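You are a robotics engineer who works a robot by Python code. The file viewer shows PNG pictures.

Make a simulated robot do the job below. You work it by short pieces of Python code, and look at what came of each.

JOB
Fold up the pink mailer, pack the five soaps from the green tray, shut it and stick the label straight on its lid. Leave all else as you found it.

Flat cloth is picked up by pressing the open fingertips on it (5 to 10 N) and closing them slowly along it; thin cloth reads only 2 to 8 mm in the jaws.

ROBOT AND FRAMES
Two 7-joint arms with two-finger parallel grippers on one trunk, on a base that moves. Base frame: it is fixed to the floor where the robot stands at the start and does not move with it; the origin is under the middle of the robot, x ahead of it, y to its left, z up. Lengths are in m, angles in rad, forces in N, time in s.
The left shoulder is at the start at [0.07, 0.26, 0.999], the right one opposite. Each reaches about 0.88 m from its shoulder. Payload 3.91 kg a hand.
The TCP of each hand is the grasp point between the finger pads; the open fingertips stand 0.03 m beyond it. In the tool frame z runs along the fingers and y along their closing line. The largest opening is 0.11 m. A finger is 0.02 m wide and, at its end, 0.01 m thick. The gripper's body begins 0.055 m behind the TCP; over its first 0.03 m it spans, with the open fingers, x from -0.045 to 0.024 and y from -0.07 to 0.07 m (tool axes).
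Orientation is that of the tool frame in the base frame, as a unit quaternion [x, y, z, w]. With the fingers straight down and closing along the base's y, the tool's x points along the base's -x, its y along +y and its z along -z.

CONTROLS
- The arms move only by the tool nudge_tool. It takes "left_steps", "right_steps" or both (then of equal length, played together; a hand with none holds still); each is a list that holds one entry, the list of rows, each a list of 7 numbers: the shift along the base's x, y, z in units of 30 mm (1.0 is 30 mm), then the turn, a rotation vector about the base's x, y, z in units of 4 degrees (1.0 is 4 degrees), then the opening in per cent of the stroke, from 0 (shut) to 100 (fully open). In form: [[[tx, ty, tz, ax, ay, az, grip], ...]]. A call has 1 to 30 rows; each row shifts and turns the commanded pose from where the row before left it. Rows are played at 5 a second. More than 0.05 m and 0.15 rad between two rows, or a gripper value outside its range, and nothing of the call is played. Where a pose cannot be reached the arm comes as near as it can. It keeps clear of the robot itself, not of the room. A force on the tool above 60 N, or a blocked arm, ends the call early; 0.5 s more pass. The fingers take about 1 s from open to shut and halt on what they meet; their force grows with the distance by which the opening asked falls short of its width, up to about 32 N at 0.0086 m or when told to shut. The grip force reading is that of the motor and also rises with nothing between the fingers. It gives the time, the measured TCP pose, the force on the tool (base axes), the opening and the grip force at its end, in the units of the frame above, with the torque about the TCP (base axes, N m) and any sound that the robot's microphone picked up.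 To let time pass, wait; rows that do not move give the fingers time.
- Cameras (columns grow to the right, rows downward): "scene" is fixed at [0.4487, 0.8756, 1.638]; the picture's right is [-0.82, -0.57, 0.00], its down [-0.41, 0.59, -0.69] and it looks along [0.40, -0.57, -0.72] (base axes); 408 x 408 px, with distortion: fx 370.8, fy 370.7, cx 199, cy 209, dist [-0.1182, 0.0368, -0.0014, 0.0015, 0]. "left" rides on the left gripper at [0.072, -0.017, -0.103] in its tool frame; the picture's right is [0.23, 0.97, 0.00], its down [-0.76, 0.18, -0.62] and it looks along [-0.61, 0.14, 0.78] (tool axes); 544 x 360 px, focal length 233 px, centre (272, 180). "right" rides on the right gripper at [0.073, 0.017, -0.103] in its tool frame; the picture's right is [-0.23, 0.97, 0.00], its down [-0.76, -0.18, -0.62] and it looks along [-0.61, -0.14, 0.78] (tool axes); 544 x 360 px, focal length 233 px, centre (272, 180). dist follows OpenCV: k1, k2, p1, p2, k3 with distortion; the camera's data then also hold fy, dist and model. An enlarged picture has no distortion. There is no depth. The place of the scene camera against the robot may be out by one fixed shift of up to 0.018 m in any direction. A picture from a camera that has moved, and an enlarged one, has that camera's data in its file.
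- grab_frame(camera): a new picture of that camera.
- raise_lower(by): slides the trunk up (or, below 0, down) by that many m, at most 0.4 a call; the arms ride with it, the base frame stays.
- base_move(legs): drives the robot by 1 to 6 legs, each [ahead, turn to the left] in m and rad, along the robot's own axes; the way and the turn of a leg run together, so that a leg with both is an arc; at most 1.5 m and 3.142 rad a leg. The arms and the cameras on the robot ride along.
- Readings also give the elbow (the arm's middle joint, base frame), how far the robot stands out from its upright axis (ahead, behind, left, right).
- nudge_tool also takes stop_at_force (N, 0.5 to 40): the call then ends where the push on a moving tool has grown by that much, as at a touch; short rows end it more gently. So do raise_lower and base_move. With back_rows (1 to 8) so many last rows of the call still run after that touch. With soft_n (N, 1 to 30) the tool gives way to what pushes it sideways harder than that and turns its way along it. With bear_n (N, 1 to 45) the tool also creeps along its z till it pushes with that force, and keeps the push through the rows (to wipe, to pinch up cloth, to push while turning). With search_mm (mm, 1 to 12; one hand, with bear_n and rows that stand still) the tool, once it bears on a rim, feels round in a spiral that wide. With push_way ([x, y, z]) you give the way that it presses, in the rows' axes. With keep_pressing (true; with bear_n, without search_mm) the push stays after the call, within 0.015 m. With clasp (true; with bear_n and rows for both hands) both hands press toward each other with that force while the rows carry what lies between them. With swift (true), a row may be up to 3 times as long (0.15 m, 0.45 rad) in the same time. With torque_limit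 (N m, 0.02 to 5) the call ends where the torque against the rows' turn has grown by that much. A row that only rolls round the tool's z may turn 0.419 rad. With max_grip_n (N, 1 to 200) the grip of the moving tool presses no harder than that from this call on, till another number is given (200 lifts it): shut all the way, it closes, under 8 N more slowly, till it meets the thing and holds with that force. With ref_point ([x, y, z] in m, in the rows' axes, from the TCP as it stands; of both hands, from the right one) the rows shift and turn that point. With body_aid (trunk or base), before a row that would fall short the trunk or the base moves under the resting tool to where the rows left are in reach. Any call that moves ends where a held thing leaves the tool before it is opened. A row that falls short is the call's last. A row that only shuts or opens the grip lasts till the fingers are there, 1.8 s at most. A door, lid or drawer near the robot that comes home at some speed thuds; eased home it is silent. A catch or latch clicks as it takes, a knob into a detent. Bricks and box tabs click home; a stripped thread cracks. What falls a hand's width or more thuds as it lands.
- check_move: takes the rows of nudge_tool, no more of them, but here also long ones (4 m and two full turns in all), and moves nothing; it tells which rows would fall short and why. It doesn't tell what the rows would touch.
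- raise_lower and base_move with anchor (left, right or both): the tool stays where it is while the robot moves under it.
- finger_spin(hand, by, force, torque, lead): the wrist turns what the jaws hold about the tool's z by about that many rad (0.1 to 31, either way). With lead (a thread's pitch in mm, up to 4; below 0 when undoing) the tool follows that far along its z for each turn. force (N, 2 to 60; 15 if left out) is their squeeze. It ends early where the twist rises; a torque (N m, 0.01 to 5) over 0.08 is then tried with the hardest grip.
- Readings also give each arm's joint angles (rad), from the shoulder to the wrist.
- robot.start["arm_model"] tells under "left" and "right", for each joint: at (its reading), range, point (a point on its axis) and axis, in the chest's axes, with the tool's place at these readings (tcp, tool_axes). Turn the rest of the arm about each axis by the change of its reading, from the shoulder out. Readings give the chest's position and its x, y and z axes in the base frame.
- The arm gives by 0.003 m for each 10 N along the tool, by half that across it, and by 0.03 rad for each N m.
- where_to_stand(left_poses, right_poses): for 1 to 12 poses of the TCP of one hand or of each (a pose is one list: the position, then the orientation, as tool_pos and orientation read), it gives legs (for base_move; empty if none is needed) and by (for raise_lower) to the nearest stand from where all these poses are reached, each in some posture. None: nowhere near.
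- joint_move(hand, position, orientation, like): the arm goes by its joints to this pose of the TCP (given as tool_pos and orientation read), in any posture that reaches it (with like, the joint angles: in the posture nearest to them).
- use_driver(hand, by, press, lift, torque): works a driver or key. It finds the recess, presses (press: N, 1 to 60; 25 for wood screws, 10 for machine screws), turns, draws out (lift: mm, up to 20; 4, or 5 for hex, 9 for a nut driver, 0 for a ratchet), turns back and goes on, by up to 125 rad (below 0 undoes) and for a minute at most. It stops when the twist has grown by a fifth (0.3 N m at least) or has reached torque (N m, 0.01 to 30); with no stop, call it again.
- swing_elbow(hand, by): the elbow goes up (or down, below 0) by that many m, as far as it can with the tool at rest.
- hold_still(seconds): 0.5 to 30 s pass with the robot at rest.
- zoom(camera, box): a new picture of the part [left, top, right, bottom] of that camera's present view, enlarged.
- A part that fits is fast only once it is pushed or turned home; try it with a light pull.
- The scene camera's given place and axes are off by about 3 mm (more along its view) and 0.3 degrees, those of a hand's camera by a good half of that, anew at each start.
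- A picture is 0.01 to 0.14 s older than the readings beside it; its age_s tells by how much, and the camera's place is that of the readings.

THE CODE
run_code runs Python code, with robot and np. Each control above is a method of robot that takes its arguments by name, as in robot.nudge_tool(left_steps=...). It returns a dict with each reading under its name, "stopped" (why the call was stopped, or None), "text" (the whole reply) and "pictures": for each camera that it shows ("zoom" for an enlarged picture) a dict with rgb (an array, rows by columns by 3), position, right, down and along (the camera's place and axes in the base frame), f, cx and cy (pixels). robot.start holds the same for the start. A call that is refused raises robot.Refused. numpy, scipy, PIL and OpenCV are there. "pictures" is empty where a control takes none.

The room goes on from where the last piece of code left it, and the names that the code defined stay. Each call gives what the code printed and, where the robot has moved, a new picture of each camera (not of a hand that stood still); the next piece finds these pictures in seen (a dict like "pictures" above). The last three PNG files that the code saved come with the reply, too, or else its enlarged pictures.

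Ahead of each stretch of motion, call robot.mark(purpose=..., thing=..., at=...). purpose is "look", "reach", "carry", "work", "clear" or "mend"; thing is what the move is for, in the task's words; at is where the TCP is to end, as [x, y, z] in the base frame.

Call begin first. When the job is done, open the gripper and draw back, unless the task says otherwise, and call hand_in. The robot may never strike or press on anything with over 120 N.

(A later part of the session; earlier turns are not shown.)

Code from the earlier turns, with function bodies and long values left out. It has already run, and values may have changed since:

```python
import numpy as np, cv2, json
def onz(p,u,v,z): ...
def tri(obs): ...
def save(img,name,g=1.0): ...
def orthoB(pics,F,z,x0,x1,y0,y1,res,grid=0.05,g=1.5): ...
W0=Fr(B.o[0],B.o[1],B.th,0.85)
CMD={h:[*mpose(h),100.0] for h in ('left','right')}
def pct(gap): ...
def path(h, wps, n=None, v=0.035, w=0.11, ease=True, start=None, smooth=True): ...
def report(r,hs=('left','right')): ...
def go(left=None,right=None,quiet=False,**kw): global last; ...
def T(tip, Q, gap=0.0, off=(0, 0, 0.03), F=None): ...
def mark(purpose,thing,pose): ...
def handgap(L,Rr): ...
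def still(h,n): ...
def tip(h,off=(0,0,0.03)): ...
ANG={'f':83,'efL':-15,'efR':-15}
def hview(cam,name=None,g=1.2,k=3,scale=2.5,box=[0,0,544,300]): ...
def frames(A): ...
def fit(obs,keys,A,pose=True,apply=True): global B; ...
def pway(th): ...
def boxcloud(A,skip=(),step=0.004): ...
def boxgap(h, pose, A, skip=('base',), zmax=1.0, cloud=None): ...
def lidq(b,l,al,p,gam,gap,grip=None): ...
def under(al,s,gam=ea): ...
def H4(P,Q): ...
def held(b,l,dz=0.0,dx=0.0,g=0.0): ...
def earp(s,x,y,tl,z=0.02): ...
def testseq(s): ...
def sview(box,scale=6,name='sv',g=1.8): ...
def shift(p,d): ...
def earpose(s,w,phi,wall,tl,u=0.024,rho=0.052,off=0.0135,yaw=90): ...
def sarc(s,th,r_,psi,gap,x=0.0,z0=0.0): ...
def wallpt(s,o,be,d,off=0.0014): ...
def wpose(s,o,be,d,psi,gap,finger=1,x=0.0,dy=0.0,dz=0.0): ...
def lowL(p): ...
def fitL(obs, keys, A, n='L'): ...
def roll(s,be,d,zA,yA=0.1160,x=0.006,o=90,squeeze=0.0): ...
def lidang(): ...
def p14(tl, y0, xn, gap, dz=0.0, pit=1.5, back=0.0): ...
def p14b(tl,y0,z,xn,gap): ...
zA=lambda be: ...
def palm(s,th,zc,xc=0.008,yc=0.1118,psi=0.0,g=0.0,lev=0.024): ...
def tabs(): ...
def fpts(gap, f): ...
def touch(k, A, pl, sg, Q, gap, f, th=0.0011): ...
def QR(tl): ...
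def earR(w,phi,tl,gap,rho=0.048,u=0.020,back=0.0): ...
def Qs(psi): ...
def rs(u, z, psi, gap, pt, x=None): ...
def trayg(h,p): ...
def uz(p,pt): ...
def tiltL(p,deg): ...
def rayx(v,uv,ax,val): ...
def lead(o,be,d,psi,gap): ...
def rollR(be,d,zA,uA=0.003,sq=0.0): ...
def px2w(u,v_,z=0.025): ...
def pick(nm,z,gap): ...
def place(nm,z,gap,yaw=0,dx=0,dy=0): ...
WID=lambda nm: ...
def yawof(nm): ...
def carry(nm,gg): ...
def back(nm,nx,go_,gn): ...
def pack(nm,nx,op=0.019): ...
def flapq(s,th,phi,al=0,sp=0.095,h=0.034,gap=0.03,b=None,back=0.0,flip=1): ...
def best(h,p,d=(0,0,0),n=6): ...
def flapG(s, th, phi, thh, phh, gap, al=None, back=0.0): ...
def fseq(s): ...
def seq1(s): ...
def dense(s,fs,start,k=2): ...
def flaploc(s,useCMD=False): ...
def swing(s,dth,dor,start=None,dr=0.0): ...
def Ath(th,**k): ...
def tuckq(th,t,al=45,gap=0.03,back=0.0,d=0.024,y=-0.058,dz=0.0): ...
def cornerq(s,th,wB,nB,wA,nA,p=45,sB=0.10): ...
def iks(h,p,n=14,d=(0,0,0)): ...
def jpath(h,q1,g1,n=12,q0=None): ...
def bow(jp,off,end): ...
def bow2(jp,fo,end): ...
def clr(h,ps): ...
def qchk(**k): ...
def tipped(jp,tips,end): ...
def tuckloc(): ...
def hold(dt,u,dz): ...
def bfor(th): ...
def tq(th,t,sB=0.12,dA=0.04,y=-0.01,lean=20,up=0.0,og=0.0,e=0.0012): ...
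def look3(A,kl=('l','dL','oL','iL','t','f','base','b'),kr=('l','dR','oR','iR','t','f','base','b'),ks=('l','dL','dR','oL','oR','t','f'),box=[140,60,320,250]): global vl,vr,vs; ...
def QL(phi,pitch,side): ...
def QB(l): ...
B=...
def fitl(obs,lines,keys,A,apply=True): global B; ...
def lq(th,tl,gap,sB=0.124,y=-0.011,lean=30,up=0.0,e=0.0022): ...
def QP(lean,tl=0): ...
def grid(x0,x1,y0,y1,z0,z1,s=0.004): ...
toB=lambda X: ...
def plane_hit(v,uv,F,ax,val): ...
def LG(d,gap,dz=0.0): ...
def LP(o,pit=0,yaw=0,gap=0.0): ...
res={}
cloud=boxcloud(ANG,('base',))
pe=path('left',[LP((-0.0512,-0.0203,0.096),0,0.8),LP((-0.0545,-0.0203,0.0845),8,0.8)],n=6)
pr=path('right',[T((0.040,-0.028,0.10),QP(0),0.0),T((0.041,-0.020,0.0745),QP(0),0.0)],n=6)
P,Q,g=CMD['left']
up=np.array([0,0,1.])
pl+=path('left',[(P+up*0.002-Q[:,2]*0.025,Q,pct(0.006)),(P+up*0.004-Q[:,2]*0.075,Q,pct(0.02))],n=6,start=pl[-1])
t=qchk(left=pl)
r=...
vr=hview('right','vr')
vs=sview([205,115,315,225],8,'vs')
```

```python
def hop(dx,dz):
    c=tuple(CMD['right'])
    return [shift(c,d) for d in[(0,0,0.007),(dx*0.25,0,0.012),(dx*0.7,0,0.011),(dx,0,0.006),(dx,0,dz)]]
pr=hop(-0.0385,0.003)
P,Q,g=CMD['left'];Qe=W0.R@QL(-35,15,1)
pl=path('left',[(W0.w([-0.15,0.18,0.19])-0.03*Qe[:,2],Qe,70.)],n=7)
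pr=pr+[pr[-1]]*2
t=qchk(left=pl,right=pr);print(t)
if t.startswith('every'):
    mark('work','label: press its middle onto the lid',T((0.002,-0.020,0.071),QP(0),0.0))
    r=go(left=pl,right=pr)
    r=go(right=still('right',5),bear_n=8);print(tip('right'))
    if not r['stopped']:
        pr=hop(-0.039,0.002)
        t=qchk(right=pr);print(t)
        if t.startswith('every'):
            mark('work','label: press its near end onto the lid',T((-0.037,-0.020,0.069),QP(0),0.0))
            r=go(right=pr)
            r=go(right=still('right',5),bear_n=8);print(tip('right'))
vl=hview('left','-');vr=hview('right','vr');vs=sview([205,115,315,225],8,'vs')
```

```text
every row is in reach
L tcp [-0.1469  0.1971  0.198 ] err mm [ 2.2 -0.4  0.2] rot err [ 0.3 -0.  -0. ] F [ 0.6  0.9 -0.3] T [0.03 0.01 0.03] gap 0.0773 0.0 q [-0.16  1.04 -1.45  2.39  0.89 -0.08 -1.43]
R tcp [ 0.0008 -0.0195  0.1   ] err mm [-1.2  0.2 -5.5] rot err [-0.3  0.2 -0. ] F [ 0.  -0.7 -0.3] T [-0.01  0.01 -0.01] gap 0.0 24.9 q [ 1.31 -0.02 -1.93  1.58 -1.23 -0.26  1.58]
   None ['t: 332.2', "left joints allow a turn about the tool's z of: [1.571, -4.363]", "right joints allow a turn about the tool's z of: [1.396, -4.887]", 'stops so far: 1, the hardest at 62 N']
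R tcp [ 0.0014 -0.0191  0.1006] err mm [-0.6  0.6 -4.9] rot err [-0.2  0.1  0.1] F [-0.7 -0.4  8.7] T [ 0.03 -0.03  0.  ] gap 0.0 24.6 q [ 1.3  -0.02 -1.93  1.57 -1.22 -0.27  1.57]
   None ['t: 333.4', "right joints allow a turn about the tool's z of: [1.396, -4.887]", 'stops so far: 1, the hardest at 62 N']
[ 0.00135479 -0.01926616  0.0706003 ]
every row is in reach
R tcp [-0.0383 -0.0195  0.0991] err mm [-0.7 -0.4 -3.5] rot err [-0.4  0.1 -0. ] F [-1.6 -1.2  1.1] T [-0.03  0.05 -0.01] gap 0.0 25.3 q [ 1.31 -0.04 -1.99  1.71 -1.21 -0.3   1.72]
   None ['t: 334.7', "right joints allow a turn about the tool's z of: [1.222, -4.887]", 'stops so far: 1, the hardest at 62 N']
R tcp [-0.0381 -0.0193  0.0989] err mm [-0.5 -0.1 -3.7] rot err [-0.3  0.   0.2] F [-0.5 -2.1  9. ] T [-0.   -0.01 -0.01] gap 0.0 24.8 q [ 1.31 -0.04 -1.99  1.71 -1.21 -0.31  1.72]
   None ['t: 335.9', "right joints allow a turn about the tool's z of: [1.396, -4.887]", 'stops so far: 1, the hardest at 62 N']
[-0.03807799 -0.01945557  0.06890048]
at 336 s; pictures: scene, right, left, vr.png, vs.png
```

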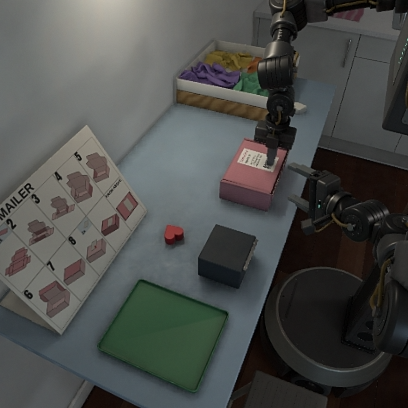

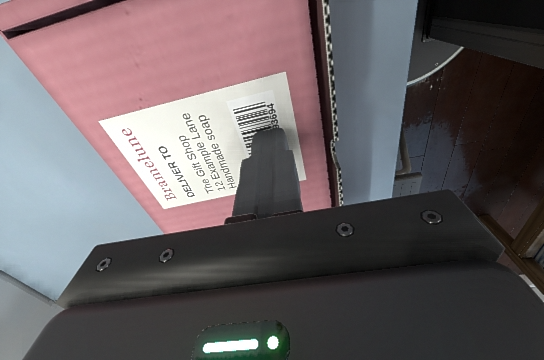

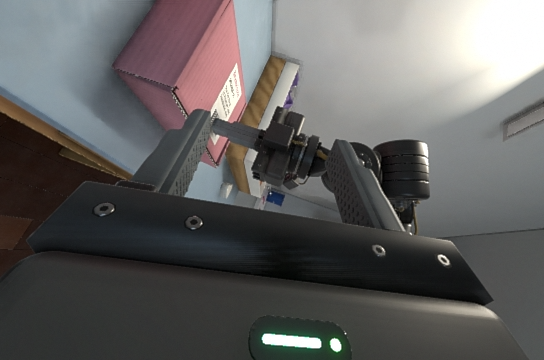

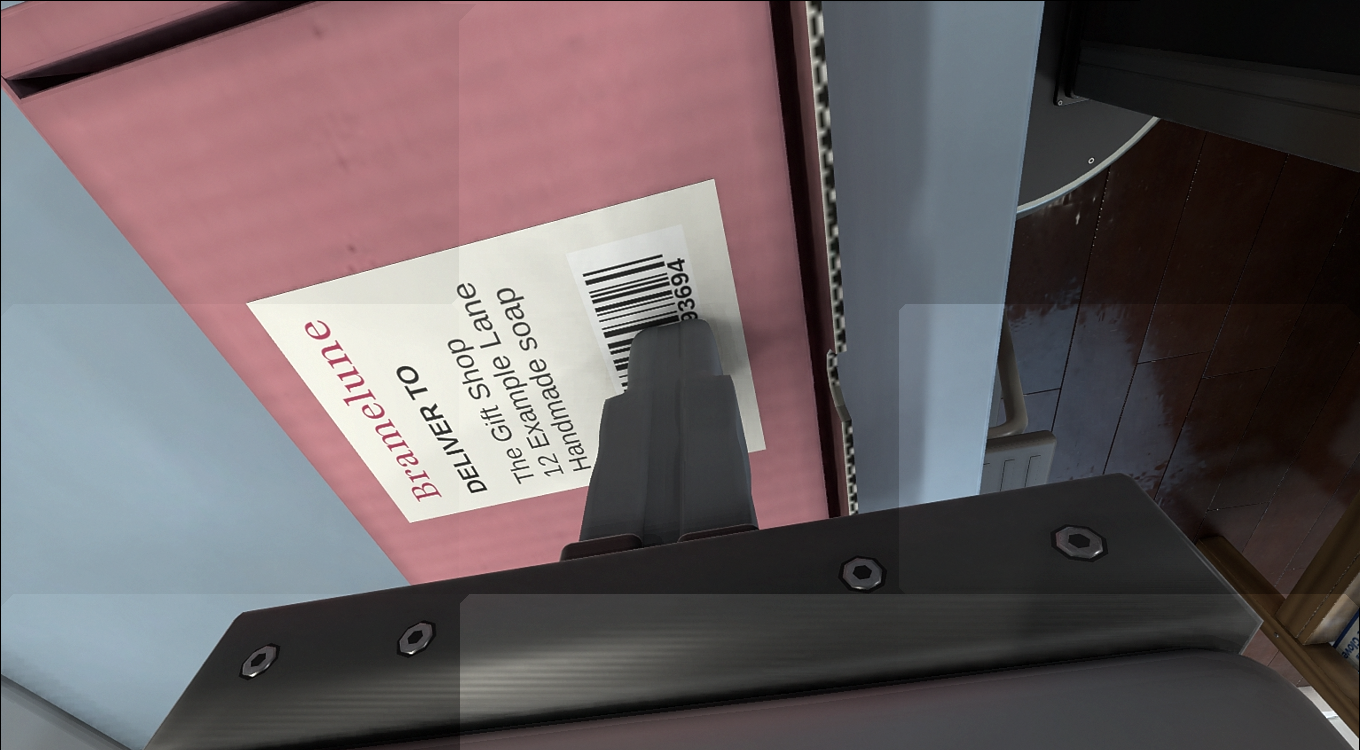

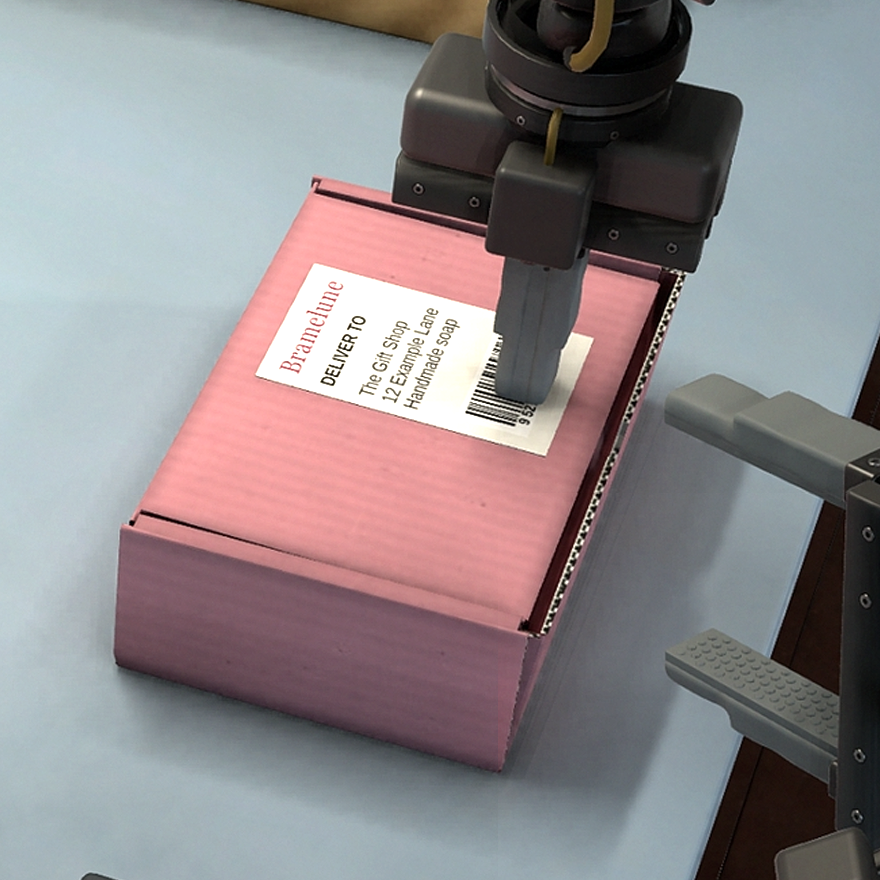

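```python
c=tuple(CMD['right'])
pr=path('right',[shift(c,(0,-0.003,0.035)),T((-0.035,-0.15,0.20),QP(10),0.08)],n=8)
t=qchk(right=pr);print(t)
if t.startswith('every'):
    mark('clear','mailer: lift the hand clear',pr[-1])
    r=go(right=pr)
    r=robot.hold_still(seconds=3);last=r;print([l for l in r['text'].split('\n') if 'sound' in l.lower() or 'click' in l.lower()])
vl=hview('left','vl');vr=hview('right','vr');vs=sview([205,115,315,225],8,'vs')
```

```text
every row is in reach
R tcp [-0.0343 -0.1563  0.2282] err mm [ 0.7 -1.1 -1.3] rot err [-0.3  0.  -0.1] F [ 0.   0.5 -0.3] T [0.   0.01 0.01] gap 0.08 0.1 q [ 1.6   0.49 -1.91  2.26 -1.13 -0.2   1.69]
   None ['t: 338.0', "right joints allow a turn about the tool's z of: [1.222, -4.538]", 'stops so far: 1, the hardest at 62 N']
[]
at 341 s; pictures: scene, right, vl.png, vr.png, vs.png
```

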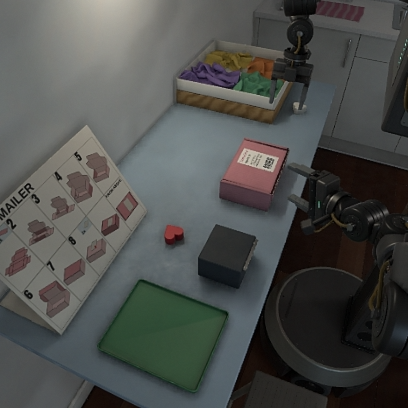

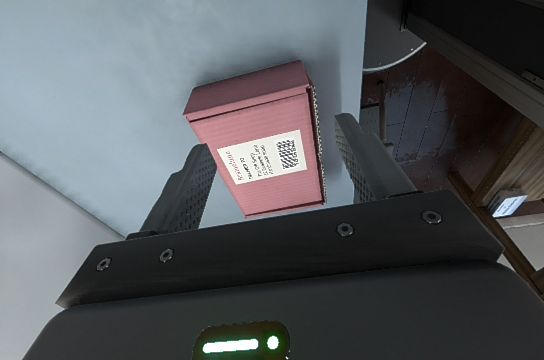

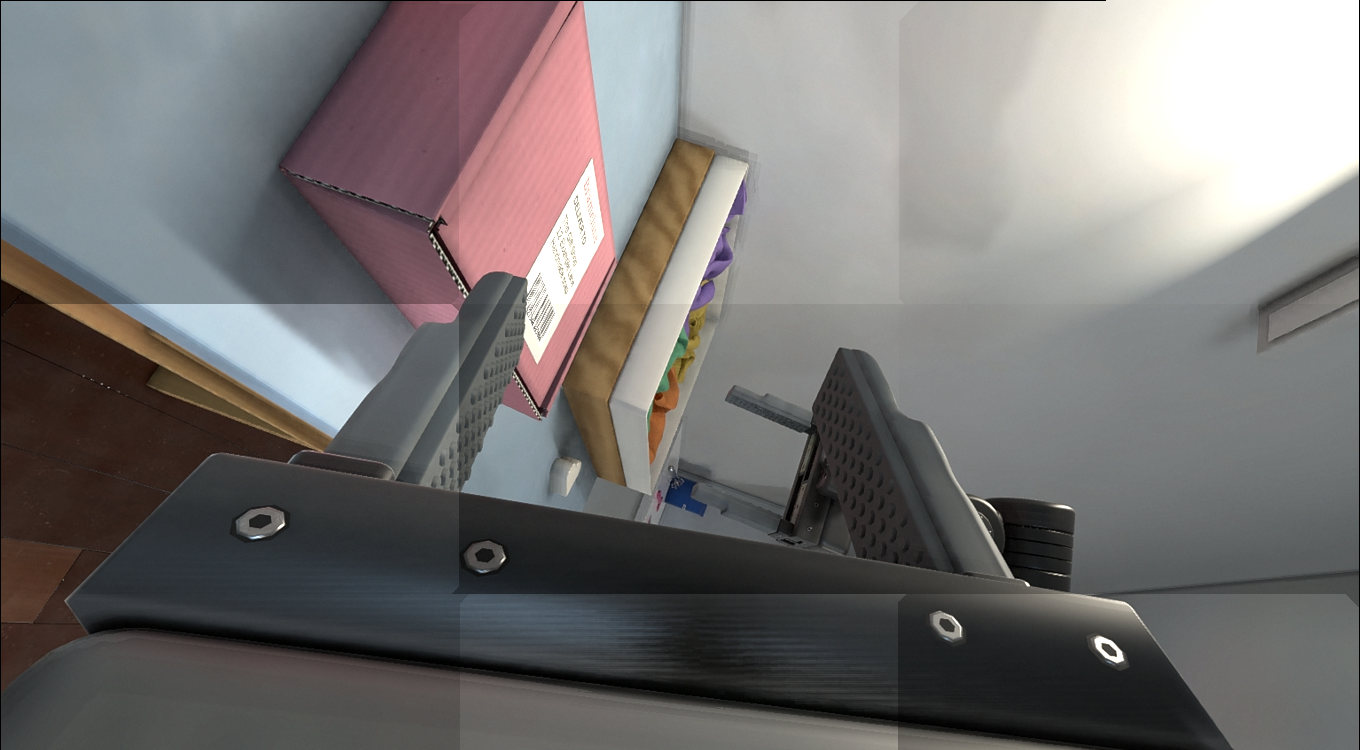

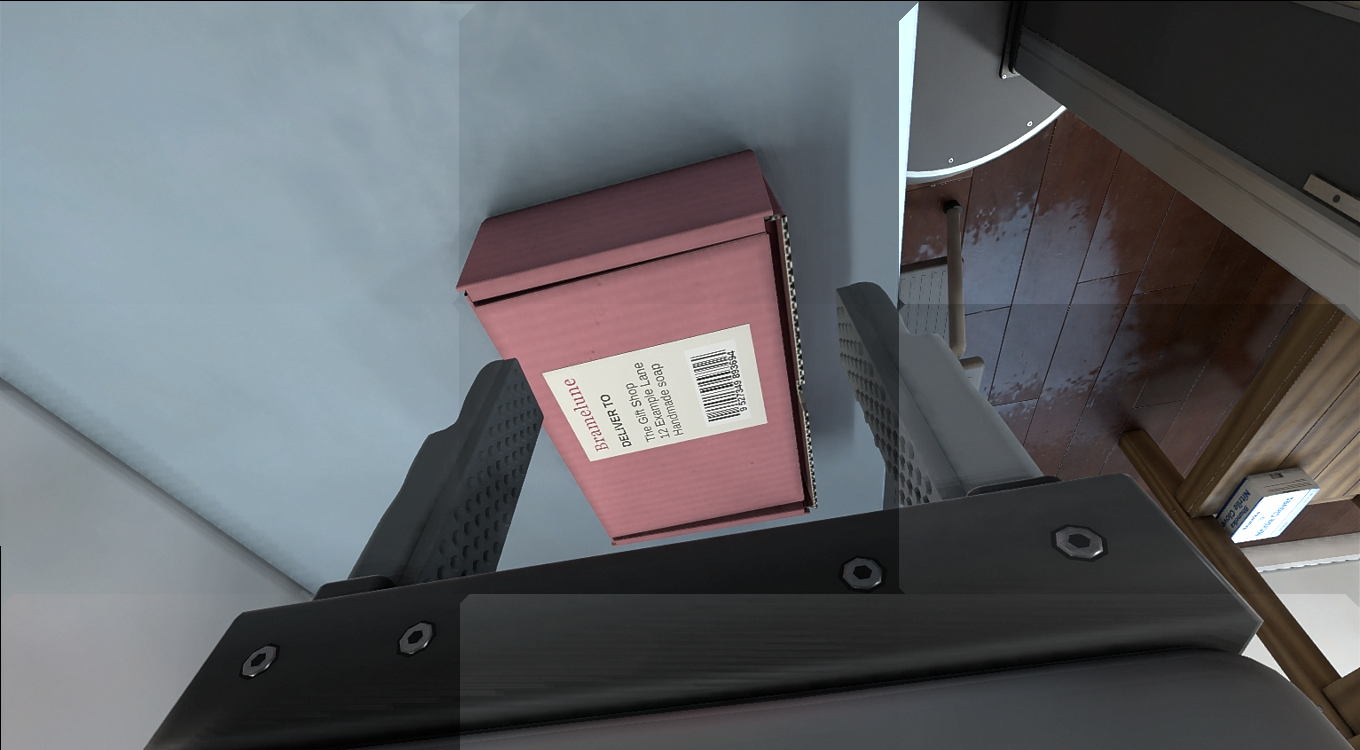

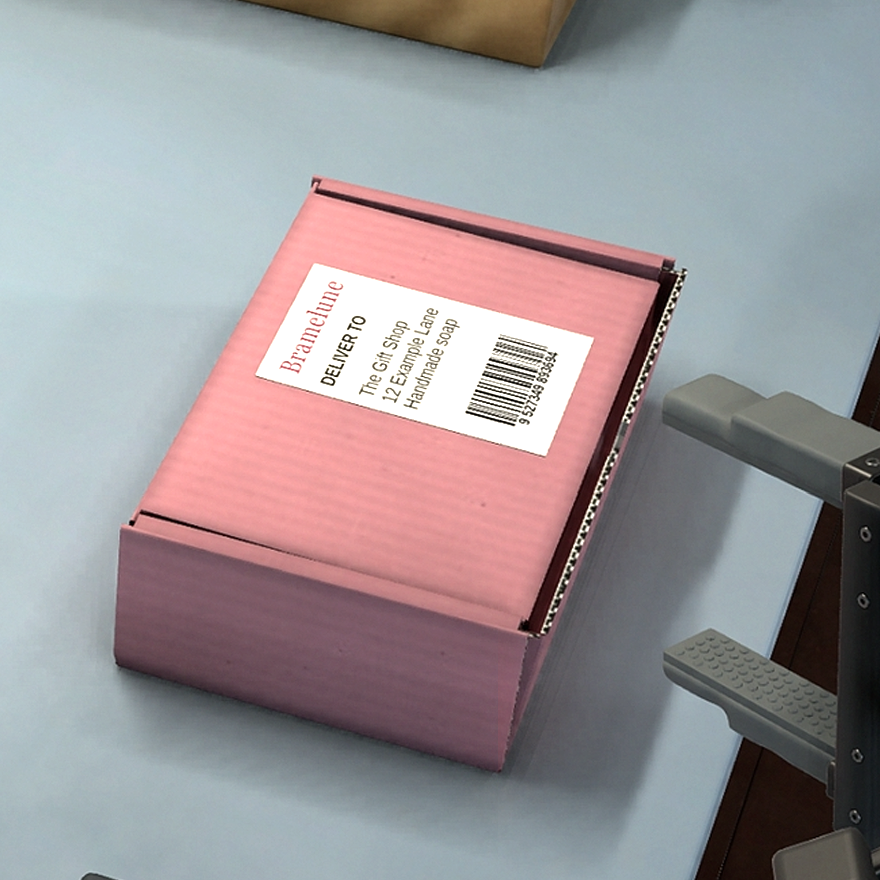

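```python
H=cv2.getPerspectiveTransform(np.float32([(475,306),(769,232),(803,501),(618,540)]),np.float32([(0.0722,-0.104),(-0.0722,-0.104),(-0.0722,0.104),(0.0722,0.104)]))
q=cv2.perspectiveTransform(np.float32([[(542,373),(750,323),(767,423),(590,461)]]),H)[0];print(q.round(4),q.mean(0))
print([round(float(np.degrees(np.arctan2((q[i]-q[j])[1],(q[i]-q[j])[0]))),2) for i,j in((0,1),(3,2))])
s0=robot.start['pictures']['scene']['rgb'];s1=robot.grab_frame(camera='scene')['pictures']['scene']['rgb']
save(cv2.resize(np.hstack([s0,s1]),None,fx=2,fy=2,interpolation=cv2.INTER_CUBIC),'cmp',1.6)
o=orthoB([vs],B,0.0695,-0.11,0.11,-0.14,0.14,0.0004)
save(o,'ortho',1.0)
```

```text
[[ 0.0591 -0.0584]
 [-0.0564 -0.0586]
 [-0.056   0.016 ]
 [ 0.0601  0.0146]] [ 0.00174129 -0.02160303]
[0.09, -0.68]
at 341 s; pictures: cmp.png, ortho.png
```

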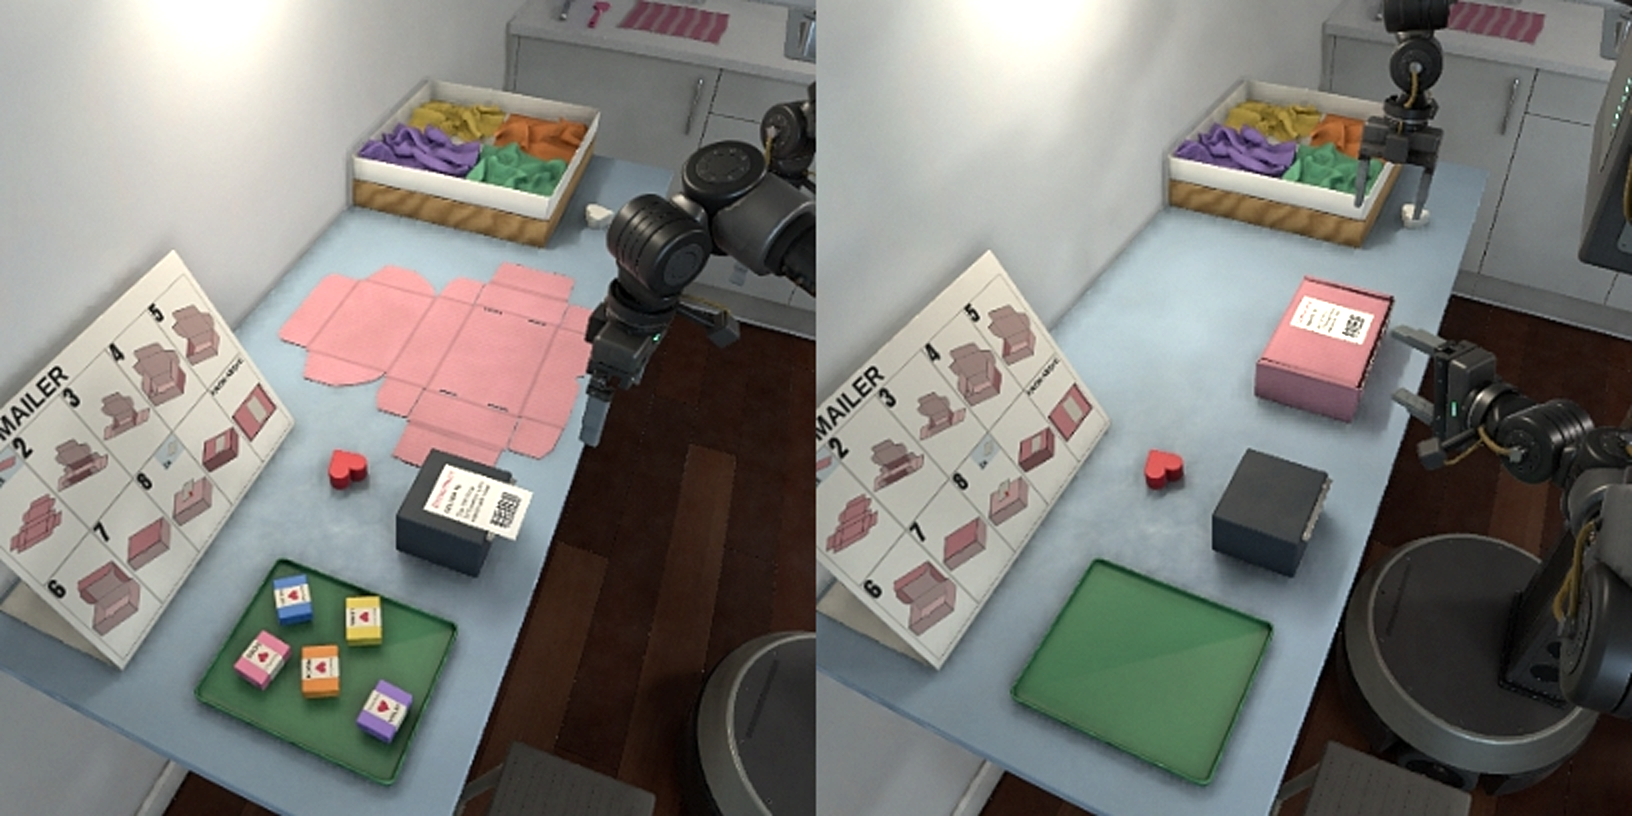

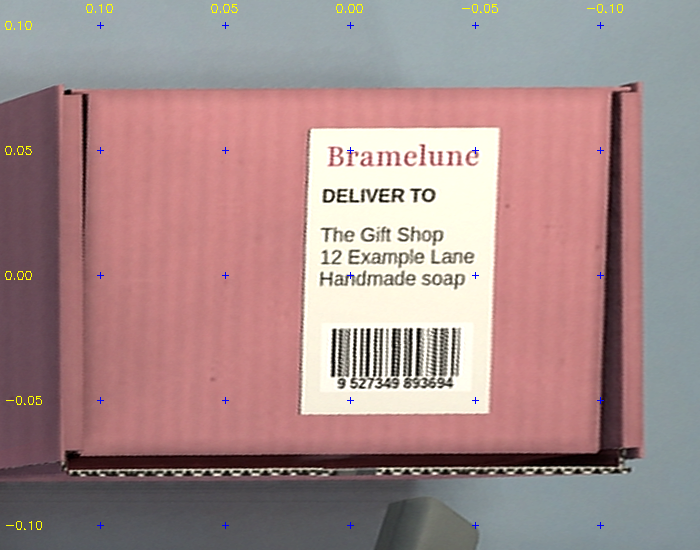

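Request:
hand_in()

```text
Handed in.
```

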